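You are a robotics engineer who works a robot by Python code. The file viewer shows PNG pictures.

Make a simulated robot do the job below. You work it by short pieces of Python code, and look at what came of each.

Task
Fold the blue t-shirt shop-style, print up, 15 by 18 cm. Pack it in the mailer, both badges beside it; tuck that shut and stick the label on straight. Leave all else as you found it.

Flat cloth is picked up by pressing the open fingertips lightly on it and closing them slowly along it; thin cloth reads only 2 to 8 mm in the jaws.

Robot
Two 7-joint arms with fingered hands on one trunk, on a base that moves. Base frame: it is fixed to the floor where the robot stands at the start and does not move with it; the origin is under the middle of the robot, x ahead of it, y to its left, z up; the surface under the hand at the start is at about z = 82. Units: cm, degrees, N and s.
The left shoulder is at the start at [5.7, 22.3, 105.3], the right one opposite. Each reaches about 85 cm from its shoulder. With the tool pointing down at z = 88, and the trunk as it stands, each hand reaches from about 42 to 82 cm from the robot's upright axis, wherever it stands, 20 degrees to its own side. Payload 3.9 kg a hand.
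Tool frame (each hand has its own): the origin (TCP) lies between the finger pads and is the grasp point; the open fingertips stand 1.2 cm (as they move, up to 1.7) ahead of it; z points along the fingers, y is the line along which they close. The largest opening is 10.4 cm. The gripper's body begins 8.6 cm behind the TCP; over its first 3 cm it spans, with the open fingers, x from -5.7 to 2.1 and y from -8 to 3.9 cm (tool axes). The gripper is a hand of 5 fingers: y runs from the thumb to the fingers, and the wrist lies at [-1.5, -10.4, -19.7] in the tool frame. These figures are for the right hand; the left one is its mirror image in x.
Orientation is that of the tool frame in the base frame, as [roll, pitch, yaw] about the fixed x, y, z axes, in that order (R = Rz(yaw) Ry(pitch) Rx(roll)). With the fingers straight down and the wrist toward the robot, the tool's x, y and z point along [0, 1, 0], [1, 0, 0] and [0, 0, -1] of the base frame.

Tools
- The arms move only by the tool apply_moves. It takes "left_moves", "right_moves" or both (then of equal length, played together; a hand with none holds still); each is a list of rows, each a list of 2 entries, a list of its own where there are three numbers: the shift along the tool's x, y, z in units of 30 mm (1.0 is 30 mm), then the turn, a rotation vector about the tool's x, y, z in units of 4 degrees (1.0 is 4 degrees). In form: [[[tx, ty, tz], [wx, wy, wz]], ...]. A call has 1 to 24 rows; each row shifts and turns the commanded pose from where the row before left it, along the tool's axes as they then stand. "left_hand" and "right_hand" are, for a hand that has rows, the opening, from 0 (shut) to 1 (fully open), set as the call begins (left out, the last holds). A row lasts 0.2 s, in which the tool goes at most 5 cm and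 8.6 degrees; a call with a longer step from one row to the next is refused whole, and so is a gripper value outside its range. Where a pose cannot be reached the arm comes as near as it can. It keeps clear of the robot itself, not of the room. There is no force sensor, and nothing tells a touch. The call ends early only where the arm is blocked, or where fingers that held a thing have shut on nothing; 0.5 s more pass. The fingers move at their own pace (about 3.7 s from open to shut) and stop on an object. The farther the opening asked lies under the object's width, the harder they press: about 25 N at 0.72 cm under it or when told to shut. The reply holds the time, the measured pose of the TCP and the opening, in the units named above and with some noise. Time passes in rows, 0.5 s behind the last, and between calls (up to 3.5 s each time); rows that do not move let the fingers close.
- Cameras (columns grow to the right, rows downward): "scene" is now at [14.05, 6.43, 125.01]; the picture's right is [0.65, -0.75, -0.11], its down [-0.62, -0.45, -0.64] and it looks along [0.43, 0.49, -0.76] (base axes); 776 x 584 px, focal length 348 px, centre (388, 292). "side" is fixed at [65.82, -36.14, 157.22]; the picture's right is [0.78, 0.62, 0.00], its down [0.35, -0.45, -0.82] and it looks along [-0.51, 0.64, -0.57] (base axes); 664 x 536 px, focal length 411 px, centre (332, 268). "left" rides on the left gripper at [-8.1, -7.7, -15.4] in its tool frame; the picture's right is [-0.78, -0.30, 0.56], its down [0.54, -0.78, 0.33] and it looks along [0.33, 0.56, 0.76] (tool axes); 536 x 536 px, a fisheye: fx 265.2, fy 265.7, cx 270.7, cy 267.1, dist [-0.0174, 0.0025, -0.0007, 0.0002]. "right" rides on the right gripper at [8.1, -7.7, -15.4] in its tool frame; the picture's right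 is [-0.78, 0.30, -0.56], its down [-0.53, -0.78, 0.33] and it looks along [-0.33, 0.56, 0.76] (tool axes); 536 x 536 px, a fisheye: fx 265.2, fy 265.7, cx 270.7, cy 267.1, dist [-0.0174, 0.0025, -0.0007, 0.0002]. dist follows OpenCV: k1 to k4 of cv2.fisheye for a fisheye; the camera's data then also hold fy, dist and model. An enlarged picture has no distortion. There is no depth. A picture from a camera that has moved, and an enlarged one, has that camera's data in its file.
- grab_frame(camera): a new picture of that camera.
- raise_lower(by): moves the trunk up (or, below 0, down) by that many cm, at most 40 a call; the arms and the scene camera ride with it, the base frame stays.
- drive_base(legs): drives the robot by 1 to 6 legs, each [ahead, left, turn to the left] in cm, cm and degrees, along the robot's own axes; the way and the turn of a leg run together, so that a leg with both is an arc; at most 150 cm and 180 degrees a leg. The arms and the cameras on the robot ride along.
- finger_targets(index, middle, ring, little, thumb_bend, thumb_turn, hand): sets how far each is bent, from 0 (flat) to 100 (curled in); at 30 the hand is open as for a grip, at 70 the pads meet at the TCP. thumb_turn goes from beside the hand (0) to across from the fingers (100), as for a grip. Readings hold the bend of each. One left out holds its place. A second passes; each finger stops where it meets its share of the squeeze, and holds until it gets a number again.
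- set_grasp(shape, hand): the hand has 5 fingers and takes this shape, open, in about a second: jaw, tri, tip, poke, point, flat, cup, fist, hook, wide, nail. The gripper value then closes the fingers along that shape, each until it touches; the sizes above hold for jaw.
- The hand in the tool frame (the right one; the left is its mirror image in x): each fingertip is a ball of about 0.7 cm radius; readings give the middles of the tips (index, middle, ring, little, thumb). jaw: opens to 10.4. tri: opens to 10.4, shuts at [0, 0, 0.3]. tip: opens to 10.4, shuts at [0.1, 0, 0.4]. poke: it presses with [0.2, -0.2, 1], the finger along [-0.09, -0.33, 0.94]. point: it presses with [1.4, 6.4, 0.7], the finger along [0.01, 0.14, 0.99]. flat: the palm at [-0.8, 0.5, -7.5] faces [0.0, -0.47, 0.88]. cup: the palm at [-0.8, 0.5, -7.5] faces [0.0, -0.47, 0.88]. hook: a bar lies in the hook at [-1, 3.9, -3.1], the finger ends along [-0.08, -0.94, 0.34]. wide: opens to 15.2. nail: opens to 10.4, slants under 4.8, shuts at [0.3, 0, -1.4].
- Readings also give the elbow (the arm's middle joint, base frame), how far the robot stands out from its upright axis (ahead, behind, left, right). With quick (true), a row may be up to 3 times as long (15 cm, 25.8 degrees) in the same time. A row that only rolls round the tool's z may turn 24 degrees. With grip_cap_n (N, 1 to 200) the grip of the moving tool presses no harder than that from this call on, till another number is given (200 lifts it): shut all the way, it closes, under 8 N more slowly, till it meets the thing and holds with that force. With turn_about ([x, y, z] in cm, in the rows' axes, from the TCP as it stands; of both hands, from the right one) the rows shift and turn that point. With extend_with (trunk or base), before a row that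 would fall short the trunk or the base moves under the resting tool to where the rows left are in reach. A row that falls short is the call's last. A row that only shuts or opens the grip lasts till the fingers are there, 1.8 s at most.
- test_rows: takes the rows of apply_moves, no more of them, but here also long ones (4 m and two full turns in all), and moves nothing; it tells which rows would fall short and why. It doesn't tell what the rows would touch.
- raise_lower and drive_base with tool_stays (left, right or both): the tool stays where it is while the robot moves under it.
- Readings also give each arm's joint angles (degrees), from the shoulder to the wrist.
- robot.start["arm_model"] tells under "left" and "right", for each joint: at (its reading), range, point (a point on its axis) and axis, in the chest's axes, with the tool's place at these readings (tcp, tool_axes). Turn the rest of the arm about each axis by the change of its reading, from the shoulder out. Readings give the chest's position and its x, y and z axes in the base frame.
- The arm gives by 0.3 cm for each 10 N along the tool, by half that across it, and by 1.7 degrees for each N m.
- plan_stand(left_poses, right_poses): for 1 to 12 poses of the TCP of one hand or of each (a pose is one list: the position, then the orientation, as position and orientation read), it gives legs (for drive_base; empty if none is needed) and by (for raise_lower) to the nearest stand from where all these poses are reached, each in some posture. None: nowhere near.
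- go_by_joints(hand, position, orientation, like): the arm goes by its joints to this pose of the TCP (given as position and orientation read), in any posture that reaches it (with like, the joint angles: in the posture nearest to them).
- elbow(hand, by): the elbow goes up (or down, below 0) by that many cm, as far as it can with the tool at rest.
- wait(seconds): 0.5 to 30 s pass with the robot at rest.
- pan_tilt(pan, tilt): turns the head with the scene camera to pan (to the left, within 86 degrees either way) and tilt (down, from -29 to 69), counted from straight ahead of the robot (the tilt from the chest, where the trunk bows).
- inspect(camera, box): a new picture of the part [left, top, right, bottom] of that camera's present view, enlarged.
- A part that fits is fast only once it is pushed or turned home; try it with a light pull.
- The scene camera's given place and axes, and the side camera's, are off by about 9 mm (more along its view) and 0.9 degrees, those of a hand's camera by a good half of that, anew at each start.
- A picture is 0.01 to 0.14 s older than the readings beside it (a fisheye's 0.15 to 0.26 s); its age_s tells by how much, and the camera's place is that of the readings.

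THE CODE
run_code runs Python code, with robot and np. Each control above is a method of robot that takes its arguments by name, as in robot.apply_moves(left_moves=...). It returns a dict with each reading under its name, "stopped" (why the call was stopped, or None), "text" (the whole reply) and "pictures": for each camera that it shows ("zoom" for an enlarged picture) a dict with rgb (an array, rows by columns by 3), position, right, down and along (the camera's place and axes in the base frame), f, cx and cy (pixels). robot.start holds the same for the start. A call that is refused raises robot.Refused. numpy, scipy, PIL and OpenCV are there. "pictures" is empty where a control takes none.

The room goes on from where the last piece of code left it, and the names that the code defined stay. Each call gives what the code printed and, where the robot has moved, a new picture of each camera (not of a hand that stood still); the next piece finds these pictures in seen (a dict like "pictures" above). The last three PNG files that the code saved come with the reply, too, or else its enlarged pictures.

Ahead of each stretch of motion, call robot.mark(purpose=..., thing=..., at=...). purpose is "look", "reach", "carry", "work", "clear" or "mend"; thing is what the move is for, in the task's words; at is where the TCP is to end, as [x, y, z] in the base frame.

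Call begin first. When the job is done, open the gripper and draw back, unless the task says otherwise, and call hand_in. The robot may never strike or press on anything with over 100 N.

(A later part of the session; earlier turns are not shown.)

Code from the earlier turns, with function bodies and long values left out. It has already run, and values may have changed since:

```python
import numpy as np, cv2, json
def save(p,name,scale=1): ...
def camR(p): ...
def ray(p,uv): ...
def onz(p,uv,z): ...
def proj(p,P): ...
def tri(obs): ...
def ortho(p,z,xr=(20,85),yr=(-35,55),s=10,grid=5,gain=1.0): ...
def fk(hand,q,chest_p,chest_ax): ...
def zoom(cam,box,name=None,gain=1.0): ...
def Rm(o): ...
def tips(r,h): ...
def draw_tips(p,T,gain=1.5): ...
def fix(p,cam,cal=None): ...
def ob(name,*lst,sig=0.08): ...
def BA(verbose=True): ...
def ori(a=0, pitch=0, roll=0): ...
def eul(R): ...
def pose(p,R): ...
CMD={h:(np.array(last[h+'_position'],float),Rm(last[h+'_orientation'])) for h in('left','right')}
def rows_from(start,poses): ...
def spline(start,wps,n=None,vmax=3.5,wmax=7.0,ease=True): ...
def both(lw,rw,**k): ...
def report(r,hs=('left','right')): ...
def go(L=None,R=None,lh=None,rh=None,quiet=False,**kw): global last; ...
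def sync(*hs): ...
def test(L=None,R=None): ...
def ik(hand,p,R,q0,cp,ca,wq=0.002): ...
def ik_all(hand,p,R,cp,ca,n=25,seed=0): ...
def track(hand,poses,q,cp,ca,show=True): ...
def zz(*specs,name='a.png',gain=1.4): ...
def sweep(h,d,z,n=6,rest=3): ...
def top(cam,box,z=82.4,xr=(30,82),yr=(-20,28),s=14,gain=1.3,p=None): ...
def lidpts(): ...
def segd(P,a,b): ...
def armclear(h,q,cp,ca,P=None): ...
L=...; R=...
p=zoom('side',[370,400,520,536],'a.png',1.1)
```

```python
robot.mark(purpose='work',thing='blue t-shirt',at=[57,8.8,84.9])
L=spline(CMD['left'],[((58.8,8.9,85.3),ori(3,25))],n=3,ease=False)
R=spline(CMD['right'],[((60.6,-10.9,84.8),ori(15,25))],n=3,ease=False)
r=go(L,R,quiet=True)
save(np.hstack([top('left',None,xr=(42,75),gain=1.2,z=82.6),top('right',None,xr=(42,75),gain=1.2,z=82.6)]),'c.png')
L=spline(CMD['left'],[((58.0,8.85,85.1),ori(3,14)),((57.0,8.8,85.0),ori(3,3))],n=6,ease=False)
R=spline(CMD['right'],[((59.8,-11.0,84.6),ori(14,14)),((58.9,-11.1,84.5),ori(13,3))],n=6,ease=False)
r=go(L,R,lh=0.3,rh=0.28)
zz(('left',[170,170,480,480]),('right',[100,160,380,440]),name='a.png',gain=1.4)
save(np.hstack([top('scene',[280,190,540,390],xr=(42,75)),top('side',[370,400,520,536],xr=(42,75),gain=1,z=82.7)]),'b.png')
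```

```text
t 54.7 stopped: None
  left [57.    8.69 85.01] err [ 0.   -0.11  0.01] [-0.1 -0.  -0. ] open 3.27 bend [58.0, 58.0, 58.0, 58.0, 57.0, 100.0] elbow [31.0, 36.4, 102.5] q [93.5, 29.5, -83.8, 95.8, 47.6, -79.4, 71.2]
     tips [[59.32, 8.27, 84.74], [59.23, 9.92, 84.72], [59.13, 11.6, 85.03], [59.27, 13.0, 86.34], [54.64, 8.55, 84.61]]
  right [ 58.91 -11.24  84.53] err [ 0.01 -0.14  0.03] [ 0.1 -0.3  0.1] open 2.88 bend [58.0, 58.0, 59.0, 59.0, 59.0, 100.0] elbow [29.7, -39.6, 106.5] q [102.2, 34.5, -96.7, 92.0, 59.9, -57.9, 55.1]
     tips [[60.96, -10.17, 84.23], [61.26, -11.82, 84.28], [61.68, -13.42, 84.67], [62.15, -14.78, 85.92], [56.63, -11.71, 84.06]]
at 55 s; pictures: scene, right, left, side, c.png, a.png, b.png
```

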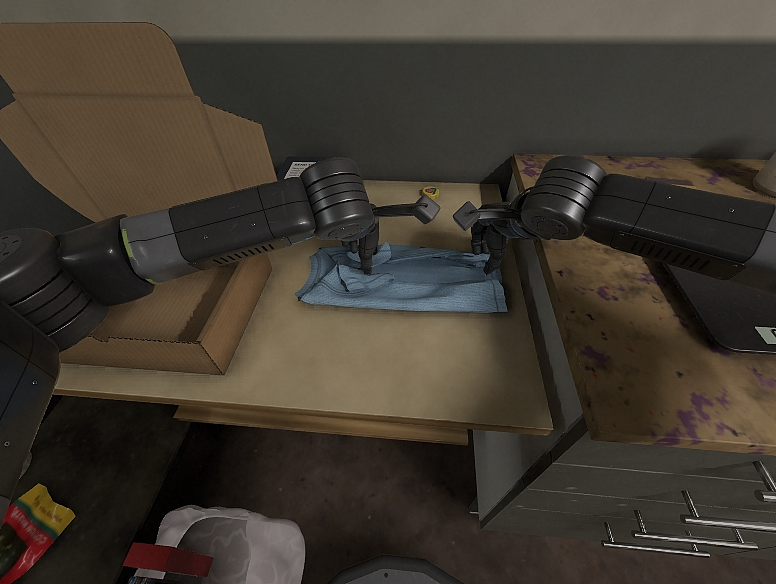

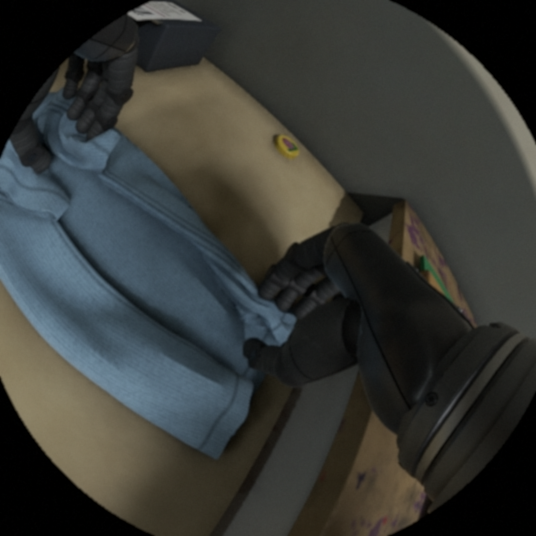

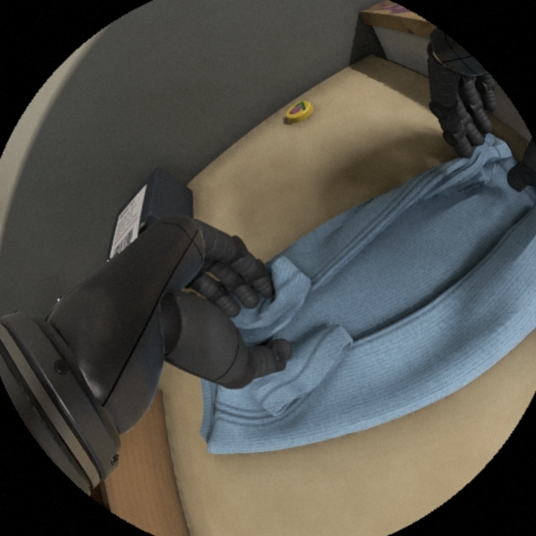

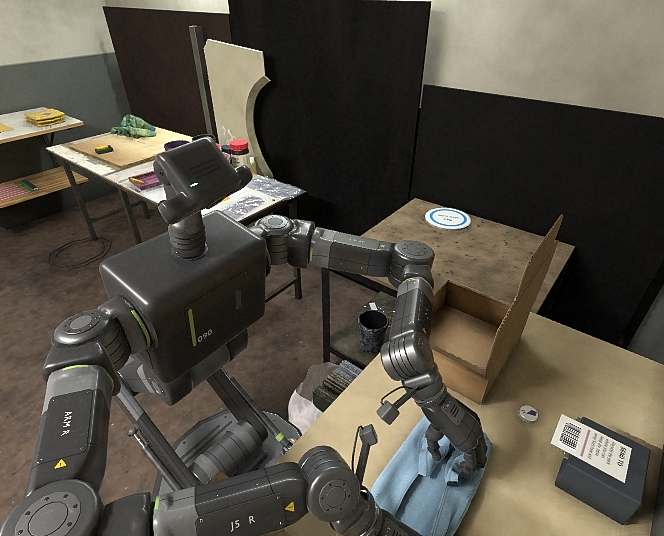

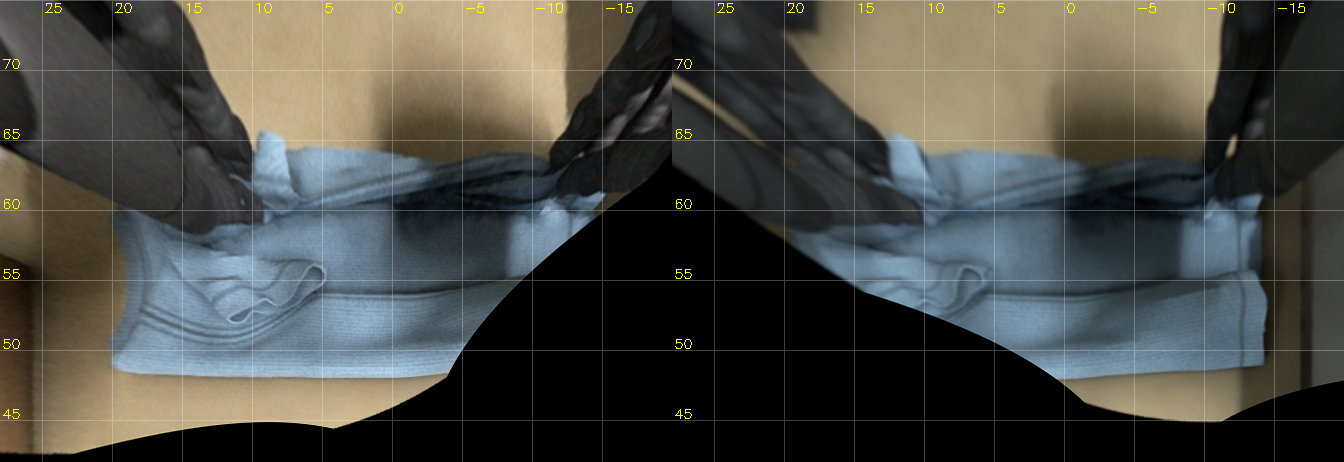

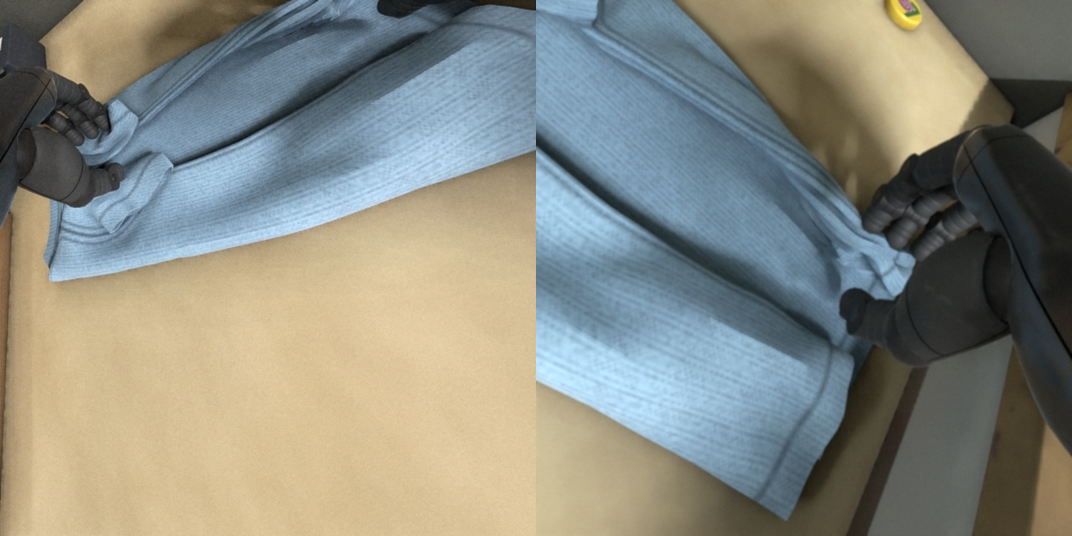

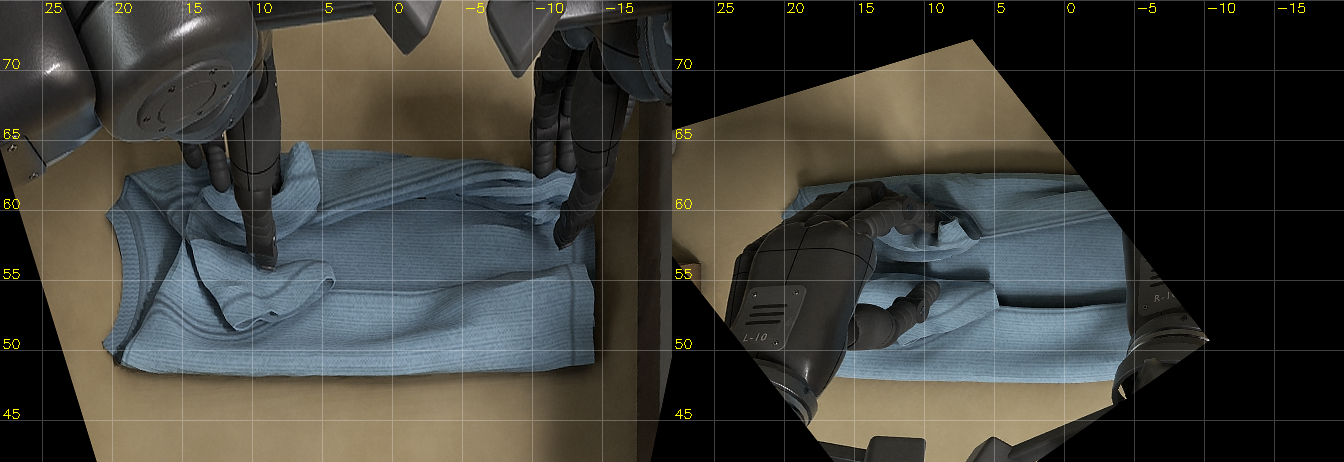

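```python
zz(('right',[195,240,315,360]),('left',[400,100,520,220]),name='a.png',gain=1.7)
zoom('scene',[420,220,520,300],'b.png',1.7);
```

```text
at 55 s; pictures: a.png, b.png
```

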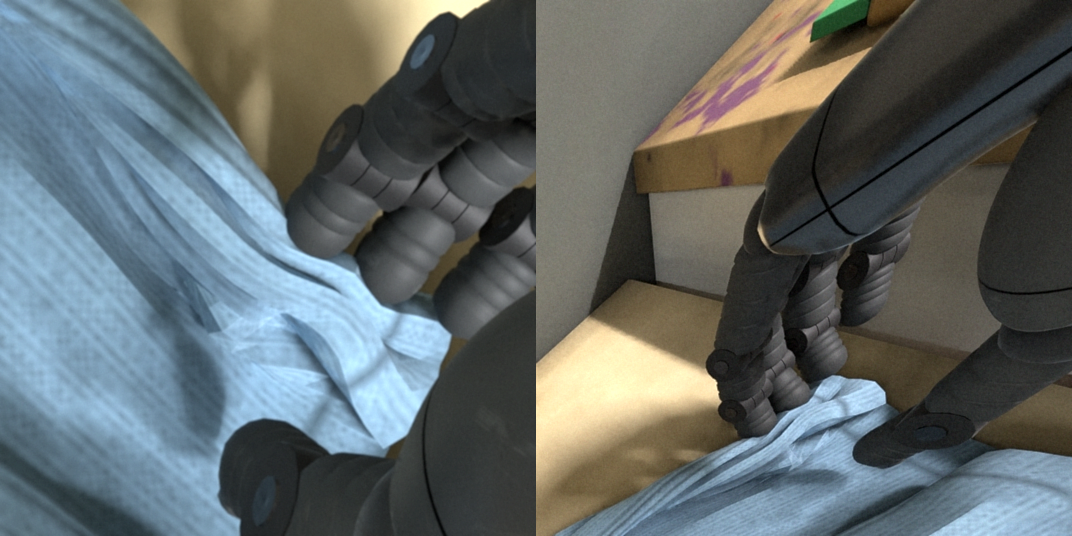

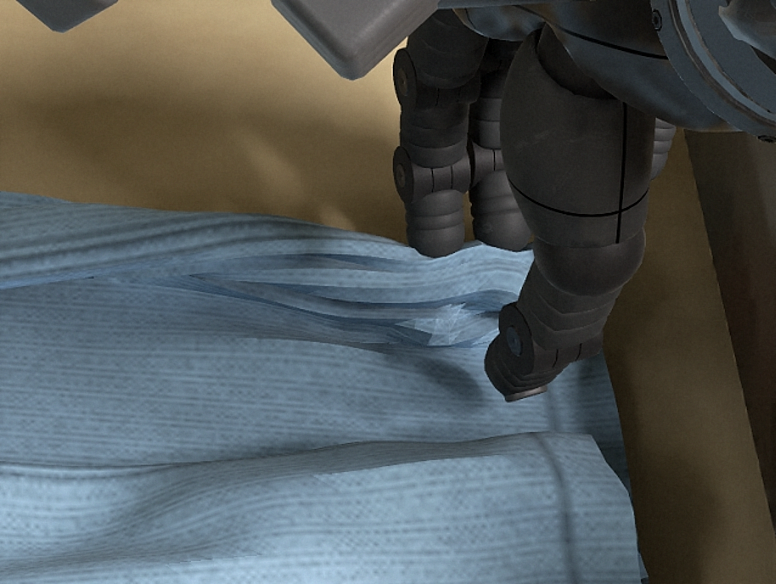

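```python
robot.mark(purpose='work',thing='blue t-shirt',at=[56,-11,84.9])
R=spline(CMD['right'],[((58.3,-11.0,84.75),ori(10,-7)),((56.0,-10.9,84.85),ori(8,-12))],vmax=0.9)
r=go(None,R)
zz(('right',[160,200,360,400]),('left',[360,80,530,250]),name='a.png',gain=1.6)
save(np.hstack([top('scene',[280,190,540,390],xr=(42,75)),top('side',[370,400,520,536],xr=(42,75),gain=1,z=82.7)]),'b.png')
```

```text
t 56.6 stopped: None
  right [ 55.94 -10.98  84.91] err [-0.06 -0.08  0.06] [ 0.3 -0.1  0.2] open 2.88 bend [58.0, 58.0, 59.0, 59.0, 59.0, 100.0] elbow [31.0, -37.2, 107.6] q [104.2, 29.8, -95.0, 85.5, 75.2, -70.9, 50.9]
     tips [[57.92, -10.1, 84.03], [58.09, -11.78, 84.1], [58.47, -13.39, 84.45], [59.15, -14.75, 85.61], [53.59, -11.26, 85.06]]
at 57 s; pictures: scene, right, side, a.png, b.png
```

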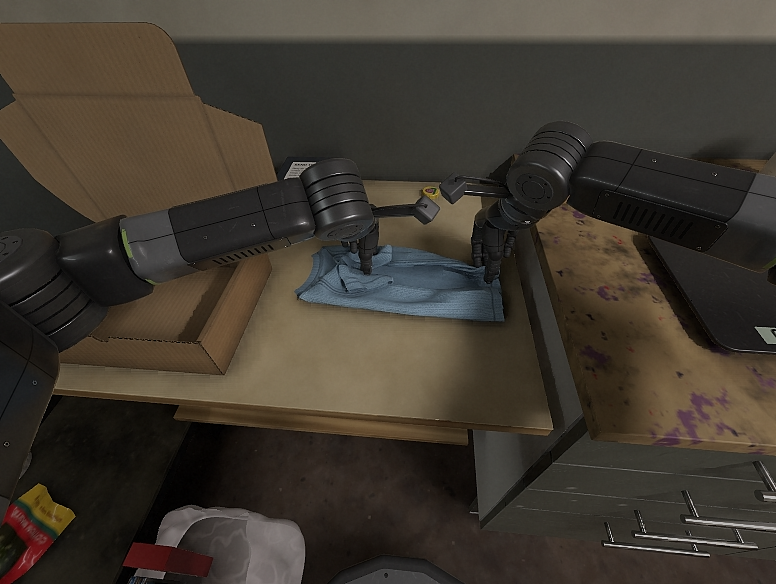

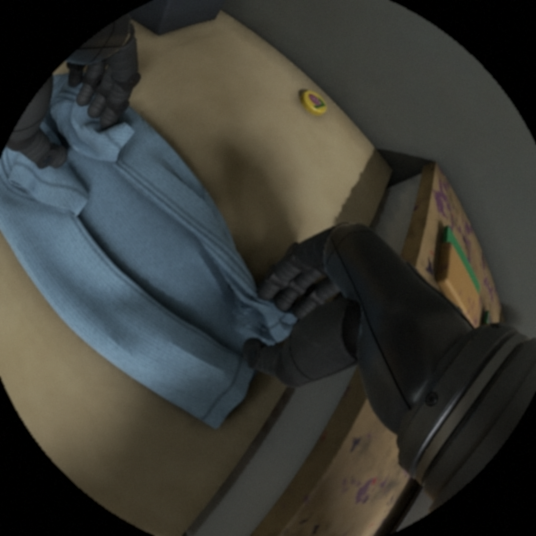

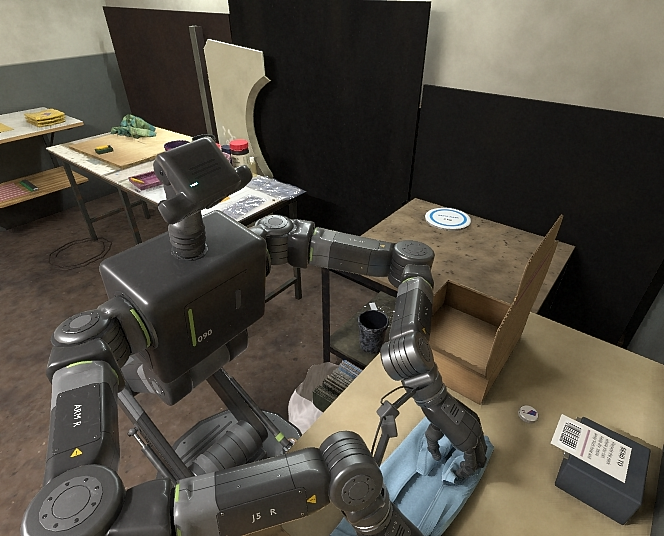

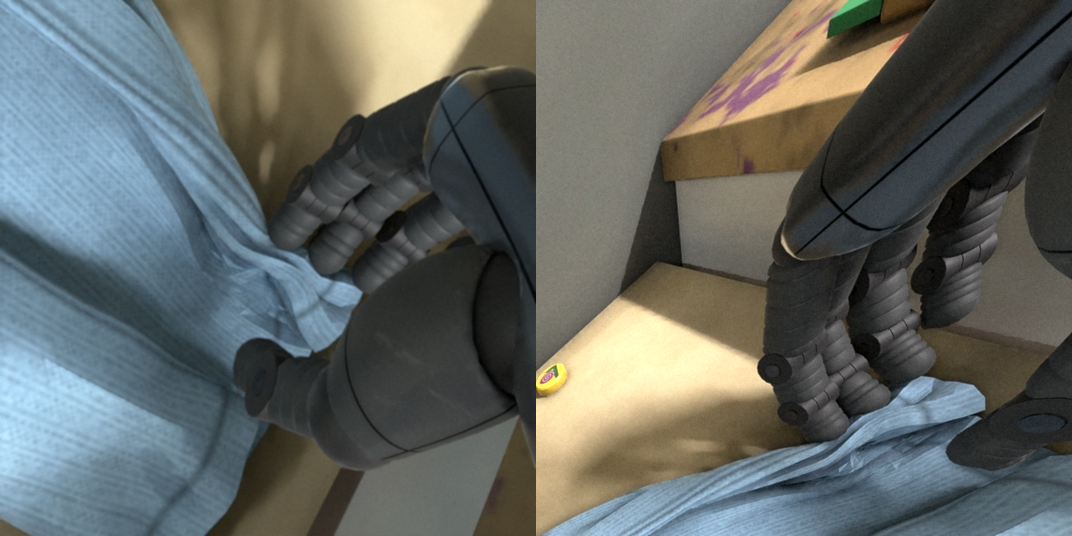

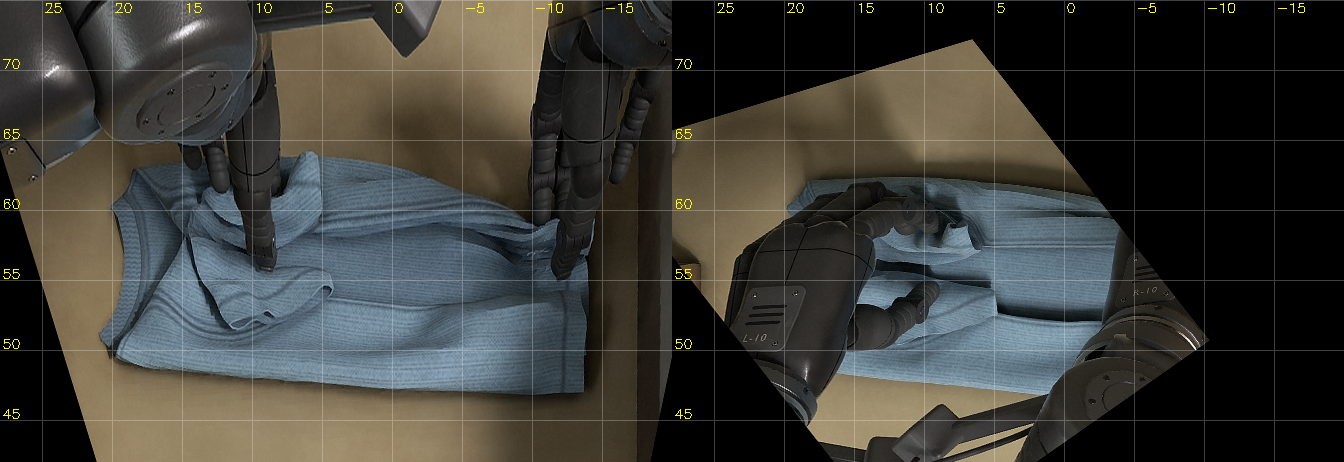

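```python
robot.mark(purpose='clear',thing='blue t-shirt',at=[58,-10.5,88.5])
L,R=both([((57.2,8.8,89),ori(0,0))],[((57.0,-10.8,86),ori(9,-9)),((58,-10.5,88.5),ori(12,-3))],vmax=1.5)
r=go(L,R)
zz(('right',[130,200,330,400]),('left',[330,70,520,260]),name='a.png',gain=1.6)
save(np.hstack([top('scene',[280,190,540,390],xr=(42,75)),top('side',[370,400,520,536],xr=(42,75),gain=1,z=82.7)]),'b.png')
zoom('scene',[400,230,520,330],'c.png',1.7);
```

```text
t 58.1 stopped: None
  left [57.23  8.73 88.94] err [ 0.03 -0.07 -0.06] [ 0.   0.1 -0.2] open 3.27 bend [58.0, 58.0, 58.0, 58.0, 57.0, 100.0] elbow [31.3, 36.1, 104.5] q [97.3, 29.0, -80.5, 92.6, 55.5, -81.3, 63.2]
     tips [[59.51, 8.18, 88.55], [59.5, 9.83, 88.53], [59.52, 11.51, 88.85], [59.81, 12.9, 90.14], [54.85, 8.72, 88.66]]
  right [ 58.01 -10.61  88.58] err [ 0.01 -0.11  0.08] [-0.   0.1 -0.1] open 2.85 bend [58.0, 58.0, 59.0, 59.0, 59.0, 100.0] elbow [30.4, -38.1, 109.0] q [107.1, 31.5, -94.6, 88.1, 71.2, -66.2, 50.0]
     tips [[60.04, -9.59, 88.03], [60.31, -11.25, 88.09], [60.74, -12.85, 88.47], [61.31, -14.19, 89.7], [55.68, -11.04, 88.37]]
at 58 s; pictures: scene, right, left, side, a.png, b.png, c.png
```

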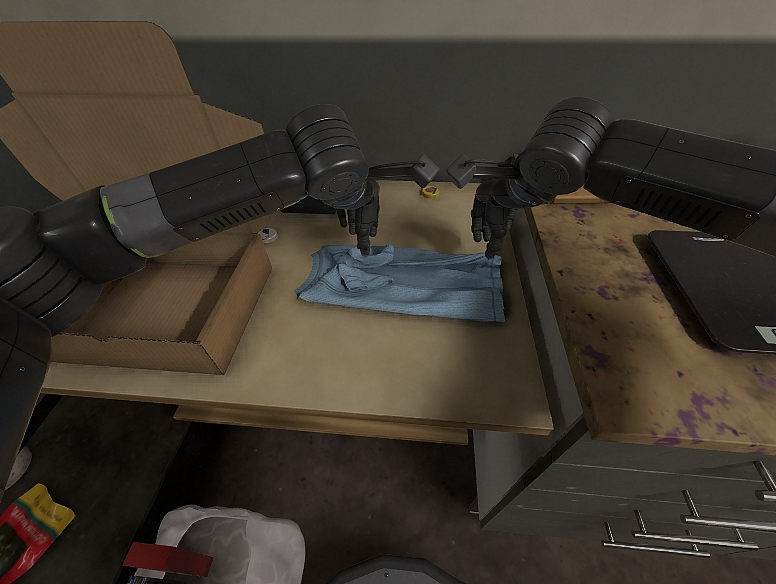

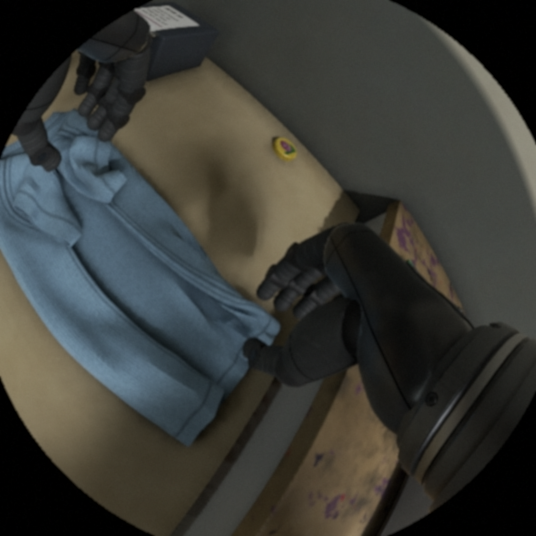

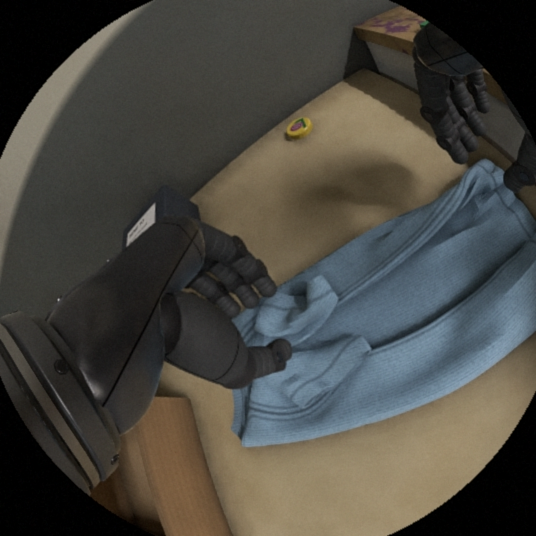

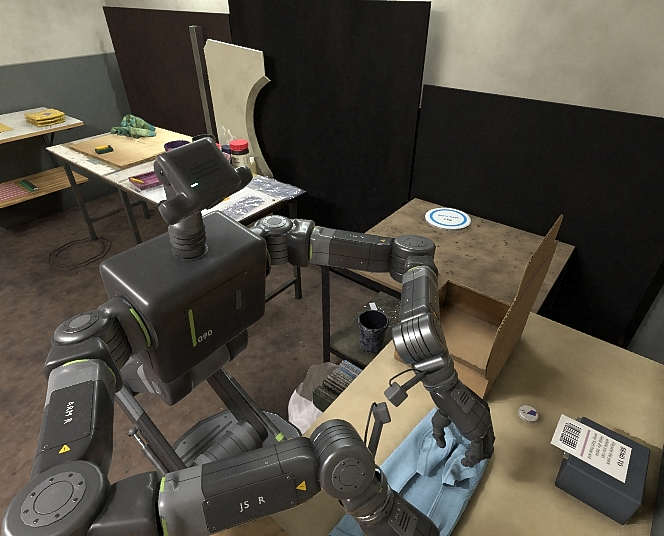

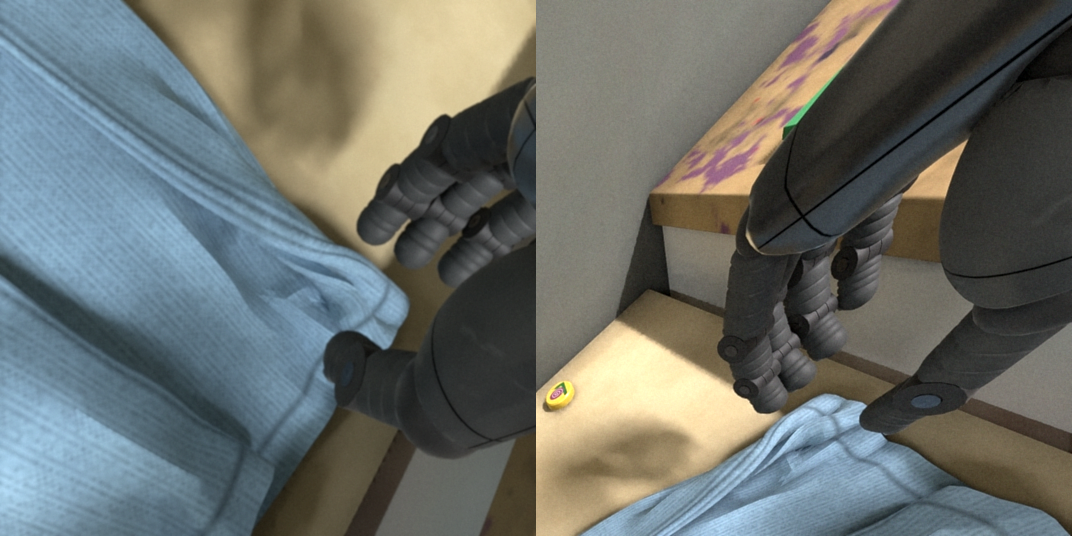

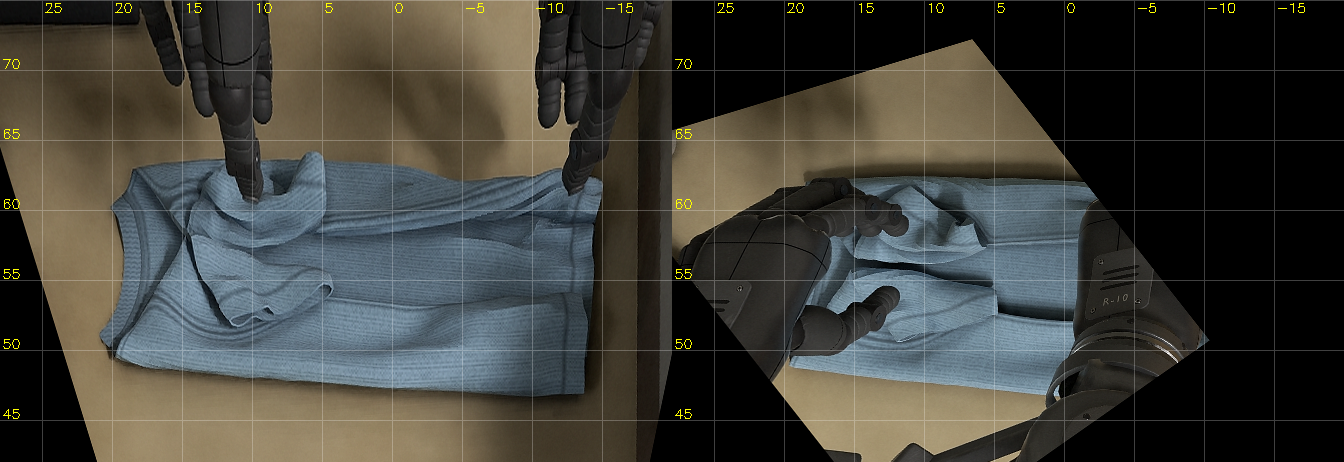

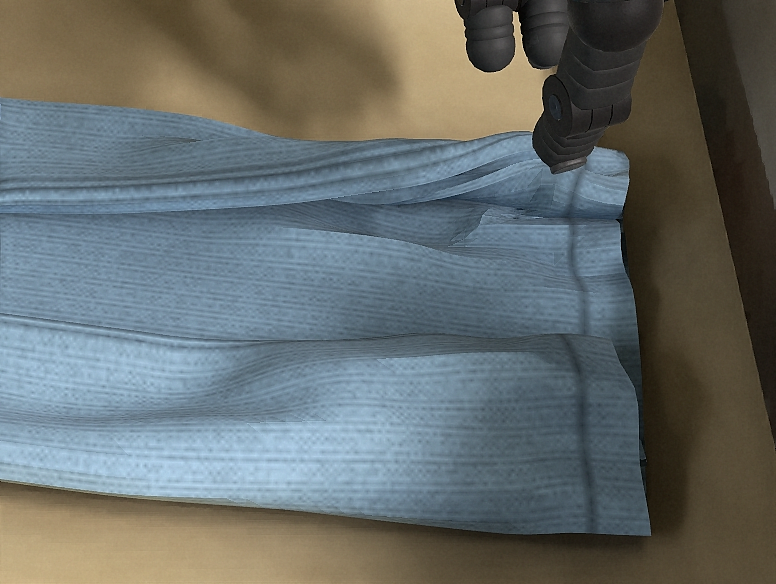

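```python
pr=zoom('right',[200,265,300,365]); pl=zoom('left',[430,135,520,225]); ps=zoom('scene',[455,240,515,290])
save(np.clip(np.hstack([pr['rgb'],pl['rgb']])*1.7,0,255).astype(np.uint8),'a.png'); save(np.clip(ps['rgb']*1.8,0,255).astype(np.uint8),'b.png')
```

```text
at 58 s; pictures: a.png, b.png
```

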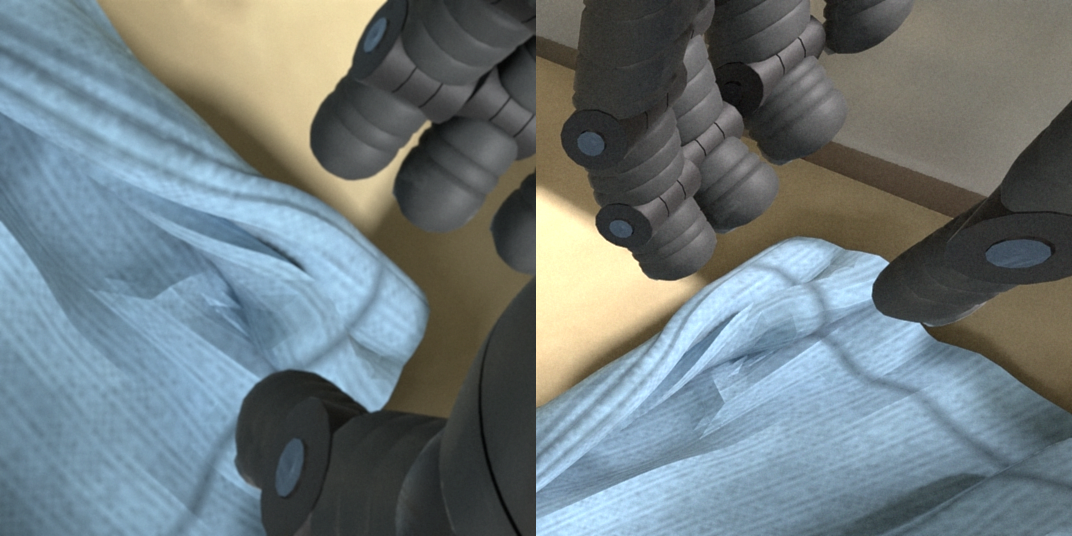

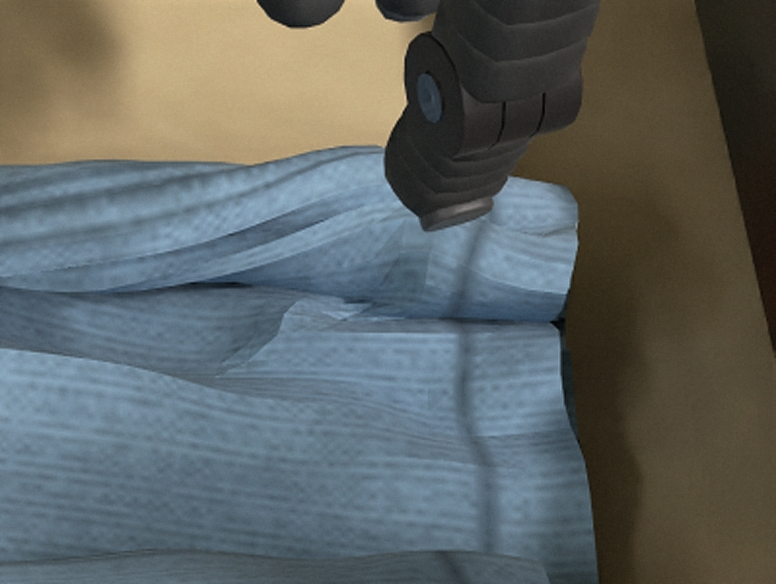

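```python
fr,fl,fs=fix(pr,'right'),fix(pl,'left'),fix(ps,'scene')
print('crest stitch',tri([(fr,(383,257)),(fl,(212,264))]))
print('crease stitch',tri([(fr,(290,366)),(fl,(286,330)),(fs,(463,318))]))
print('hem top',tri([(fr,(428,305)),(fl,(279,239)),(fs,(572,190))]))
print('notch',tri([(fr,(412,362)),(fl,(303,249)),(fs,(578,228))]))
print('patch',tri([(fr,(235,318)),(fl,(226,356)),(fs,(355,308))]))
print('pleat end',tri([(fr,(305,272)),(fl,(205,312))]))
zz(('right',[130,150,300,320]),('left',[330,150,500,320]),name='a.png',gain=1.6);
```

```text
crest stitch (array([ 60.77, -12.64,  84.2 ]), array([0.02, 0.02]))
crease stitch (array([ 58.33, -12.74,  83.1 ]), array([0.15, 0.12, 0.03]))
hem top (array([ 60.9 , -14.5 ,  83.42]), array([0.27, 0.21, 0.12]))
notch (array([ 59.97, -14.56,  83.48]), array([0.02, 0.03, 0.03]))
patch (array([ 58.35, -11.22,  83.27]), array([0.04, 0.12, 0.12]))
pleat end (array([ 59.58, -11.56,  84.07]), array([0., 0.]))
at 58 s; pictures: a.png
```

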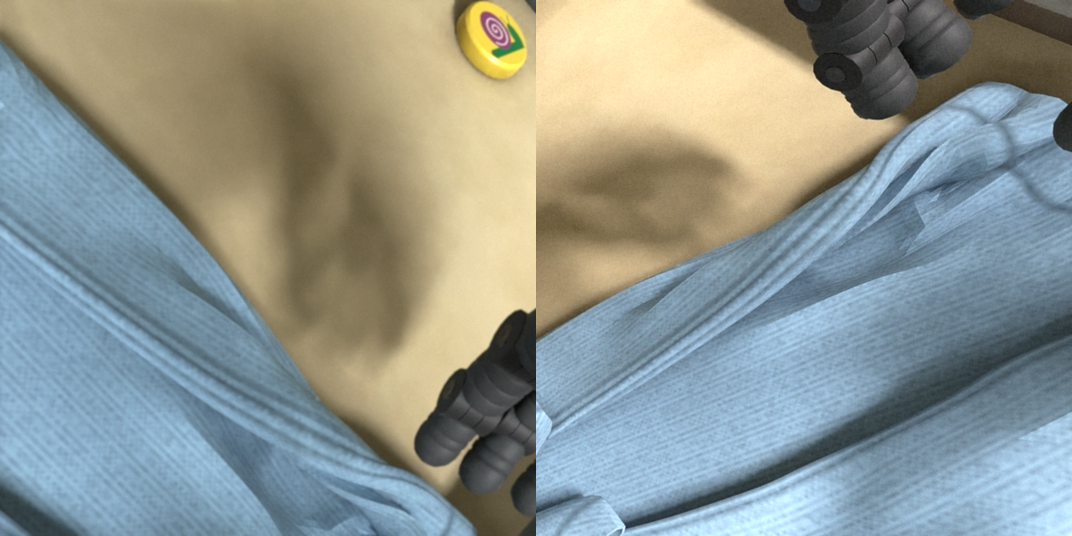

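```python
robot.mark(purpose='mend',thing='blue t-shirt',at=[60.1,-10.4,84.7])
RR=ori(6,-23)
R=spline(CMD['right'],[((60.6,-10.4,86.8),ori(8,-16)),((60.7,-10.3,84.75),RR)],vmax=1.2,wmax=4)
r=go(None,R)
zz(('right',[200,260,320,380]),('left',[420,110,530,220]),name='a.png',gain=1.7);
```

```text
t 59.9 stopped: None
  right [ 60.67 -10.4   84.83] err [-0.03 -0.1   0.08] [-0.1 -0.  -0.1] open 2.85 bend [58.0, 59.0, 59.0, 59.0, 59.0, 100.0] elbow [33.7, -29.4, 107.1] q [102.8, 15.4, -92.9, 54.2, 86.0, -78.4, 33.5]
     tips [[62.48, -9.63, 83.57], [62.6, -11.31, 83.66], [62.98, -12.93, 83.98], [63.81, -14.28, 85.04], [58.38, -10.58, 85.44]]
at 60 s; pictures: scene, right, side, a.png
```

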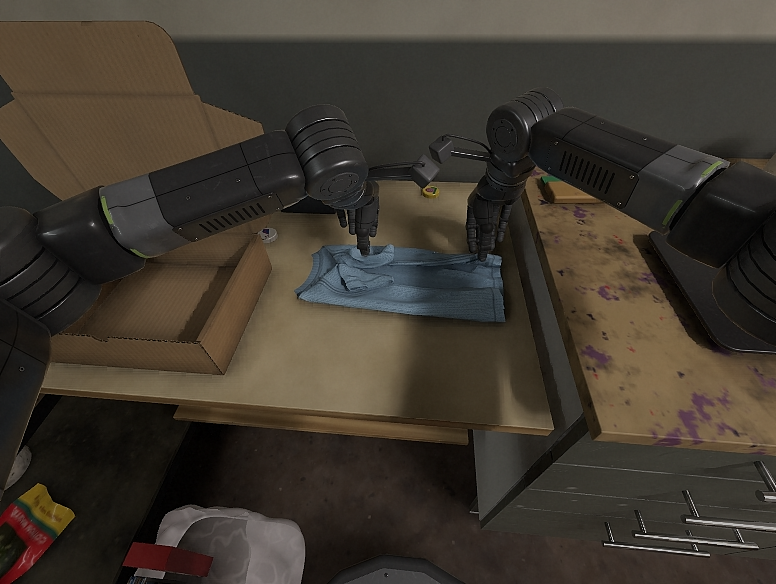

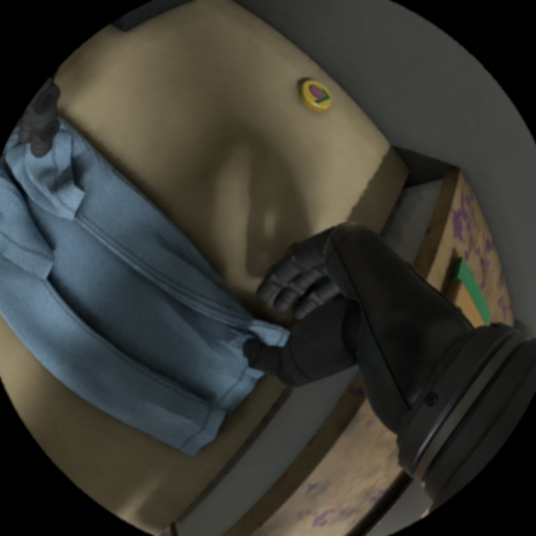

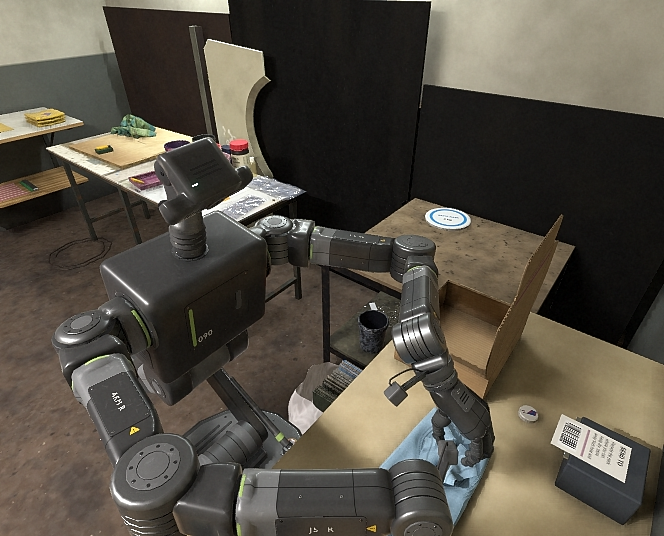

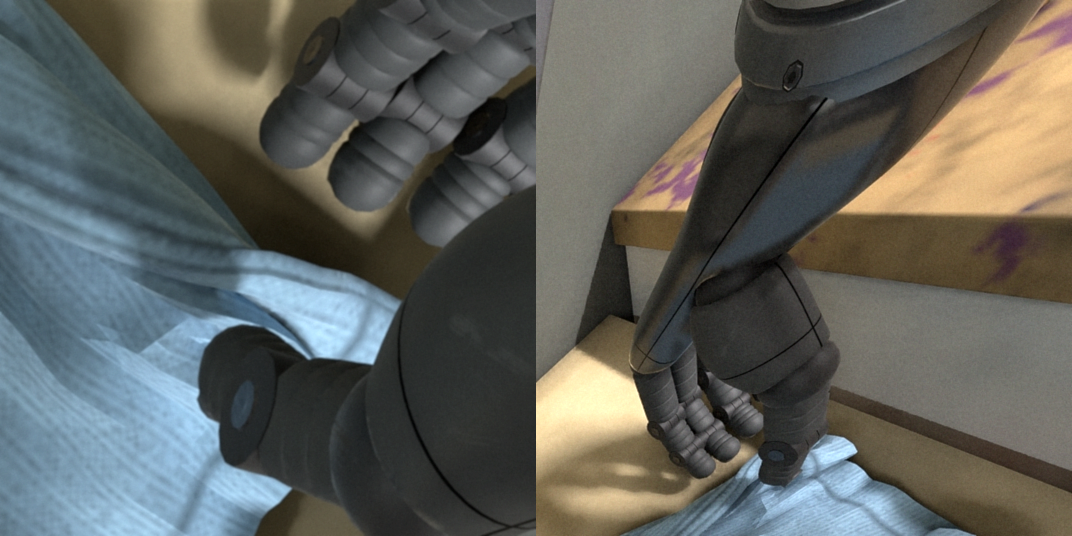

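```python
R=spline(CMD['right'],[((59.6,-10.3,84.35),ori(6,-18))],n=5,ease=False); R+=[R[-1]]*2
r=go(None,R,rh=0)
zz(('right',[190,240,330,380]),('left',[420,110,530,220]),name='a.png',gain=1.7)
R=spline(CMD['right'],[((59.3,-10.3,86.6),ori(8,-5))],vmax=0.8,wmax=4)
r=go(None,R)
zz(('right',[170,220,350,400]),('left',[390,90,530,230]),name='b.png',gain=1.7)
zoom('scene',[400,220,520,330],'c.png',1.7);
```

```text
t 61.8 stopped: None
  right [ 59.59 -10.39  84.43] err [-0.01 -0.09  0.08] [ 0.1 -0.1 -0. ] open 0.0 bend [70.0, 71.0, 71.0, 72.0, 70.0, 100.0] elbow [32.9, -32.5, 107.5] q [103.8, 20.9, -95.5, 66.6, 82.7, -73.2, 41.5]
     tips [[59.65, -9.91, 83.93], [59.73, -11.43, 83.98], [59.91, -13.15, 84.37], [60.63, -14.62, 85.49], [58.82, -10.63, 84.29]]
t 63.5 stopped: None
  right [ 59.23 -10.36  86.67] err [-0.07 -0.06  0.07] [ 0.4  0.1 -0. ] open 0.0 bend [70.0, 71.0, 71.0, 72.0, 70.0, 100.0] elbow [31.2, -36.5, 108.3] q [105.7, 28.5, -95.8, 83.1, 71.3, -66.3, 52.0]
     tips [[59.33, -9.74, 86.2], [59.53, -11.07, 86.16], [59.65, -13.11, 86.61], [60.17, -14.59, 87.81], [58.43, -10.48, 86.35]]
at 64 s; pictures: scene, right, side, a.png, b.png, c.png
```

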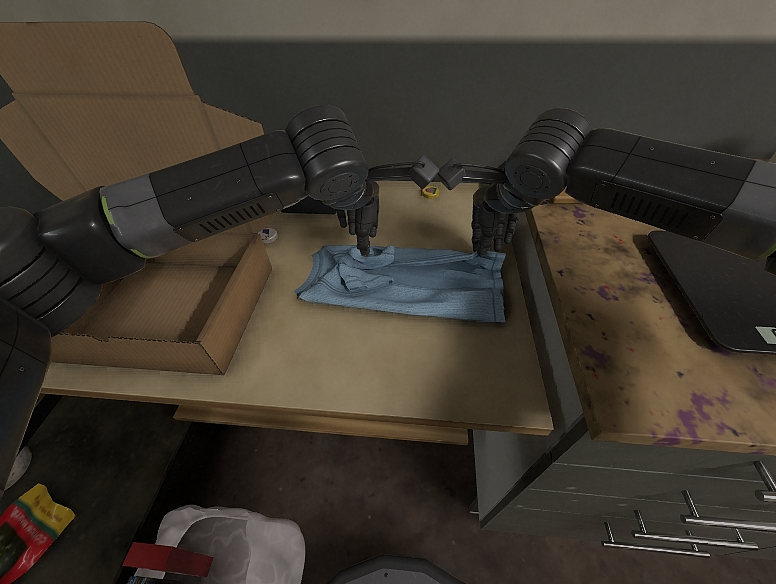

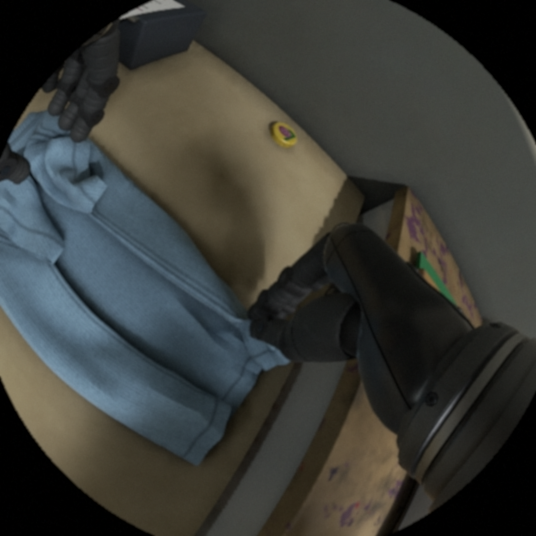

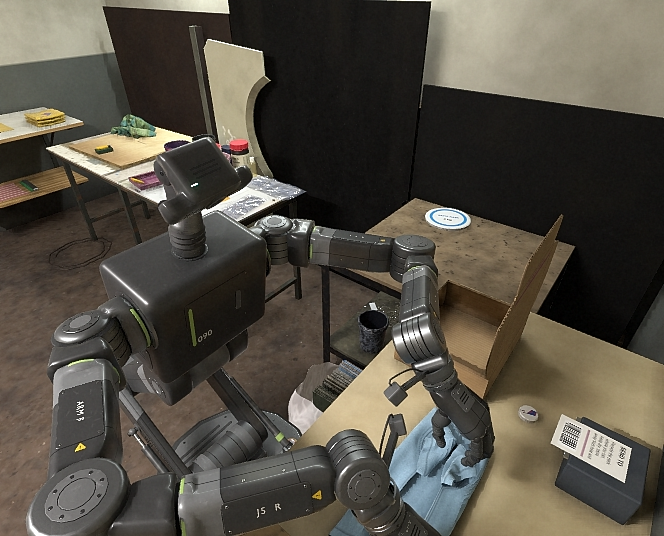

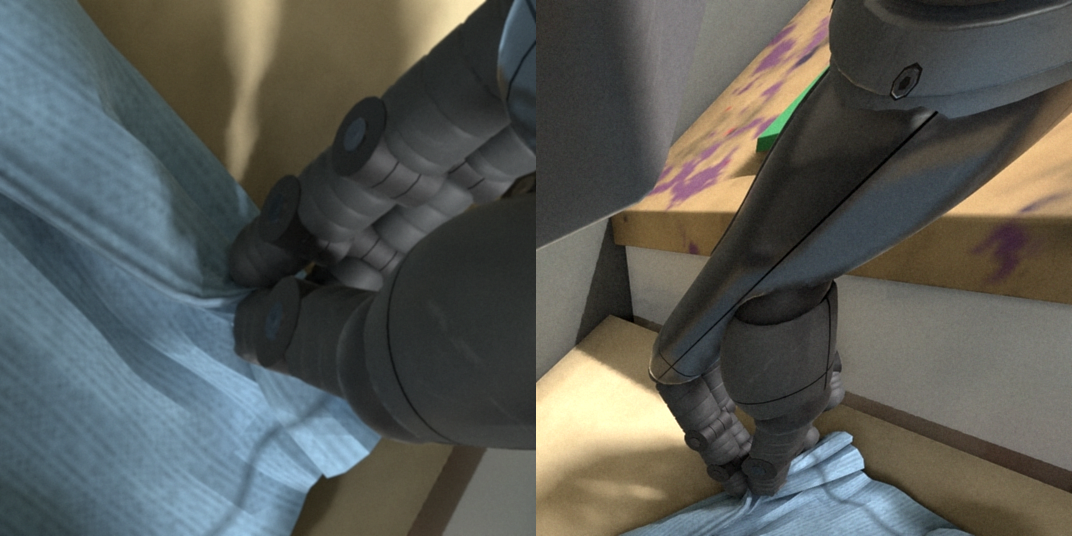

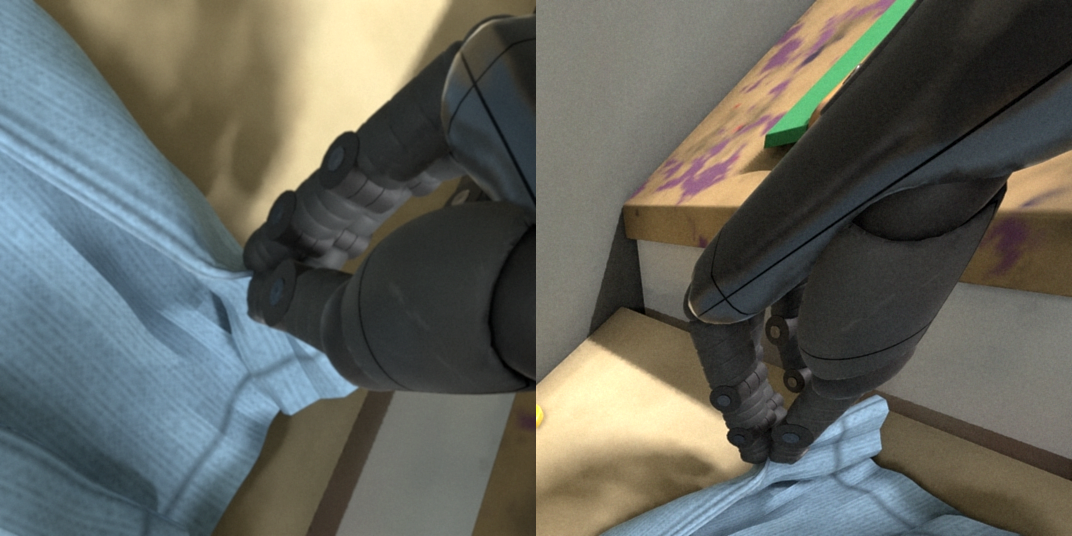

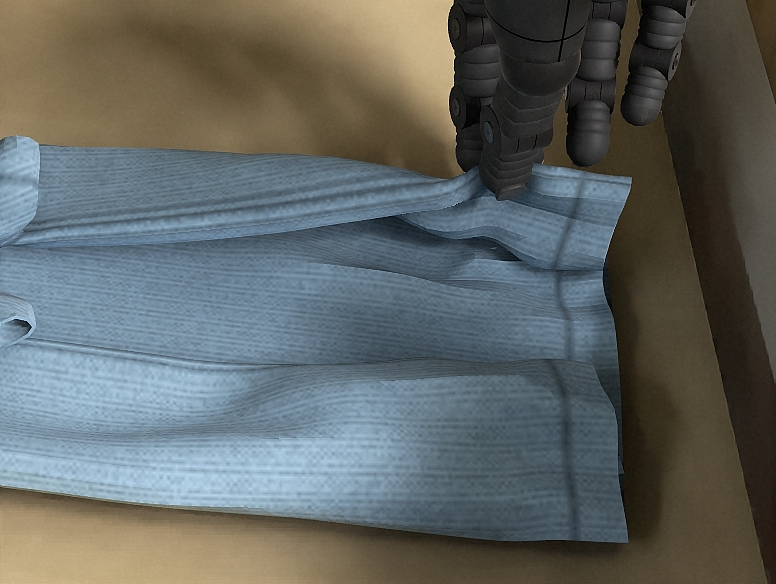

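```python
robot.mark(purpose='mend',thing='blue t-shirt',at=[55.6,-10.2,85])
R=spline(CMD['right'],[((59.3,-10.3,88.3),ori(12,2)),((57.4,-10.25,87.6),ori(12,12)),((55.7,-10.2,85.2),ori(8,22))],n=12)
L=spline(CMD['left'],[((53,12,92),ori(-12)),((46.5,19,98),ori(-28)),((44,30,102),ori(-40))],n=12)
test(L[1::2],R[1::2])
r=go(L,R)
zz(('right',[130,200,350,420]),name='a.png',gain=1.7)
save(np.hstack([top('scene',[280,190,540,390],xr=(42,75)),top('side',[330,400,520,536],xr=(42,75),gain=1,z=82.7)]),'b.png')
```

```text
every row is in reach
left fingertips at the last pose, as now bent (base frame): [[45.4, 28.0, 101.6], [46.5, 29.3, 101.6], [47.6, 30.6, 101.9], [48.6, 31.6, 103.2], [42.2, 31.5, 101.6]]
right fingertips at the last pose, as now bent (base frame): [[55.9, -9.7, 85.0], [56.2, -11.1, 84.9], [56.1, -13.1, 85.2], [56.0, -14.6, 86.5], [55.2, -10.4, 84.7]]
t 67.1 stopped: None
  left [ 43.99  29.91 101.95] err [-0.01 -0.09 -0.05] [-0.1 -0.1  0.1] open 3.27 bend [58.0, 58.0, 58.0, 58.0, 57.0, 100.0] elbow [14.6, 52.1, 106.9] q [102.9, 69.8, -62.9, 104.4, 101.0, -81.8, -2.3]
     tips [[45.39, 28.03, 101.56], [46.44, 29.31, 101.54], [47.53, 30.59, 101.86], [48.63, 31.48, 103.15], [42.15, 31.42, 101.67]]
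  right [ 55.68 -10.34  85.3 ] err [-0.02 -0.14  0.1 ] [-0.2 -0.   0. ] open 0.0 bend [71.0, 71.0, 71.0, 72.0, 70.0, 100.0] elbow [28.0, -42.2, 104.5] q [98.5, 40.0, -99.1, 112.3, 25.9, -64.0, 84.3]
     tips [[55.98, -9.69, 84.96], [56.22, -11.06, 84.96], [56.12, -13.09, 85.29], [56.05, -14.64, 86.52], [55.11, -10.43, 84.65]]
at 67 s; pictures: scene, right, left, side, a.png, b.png
```

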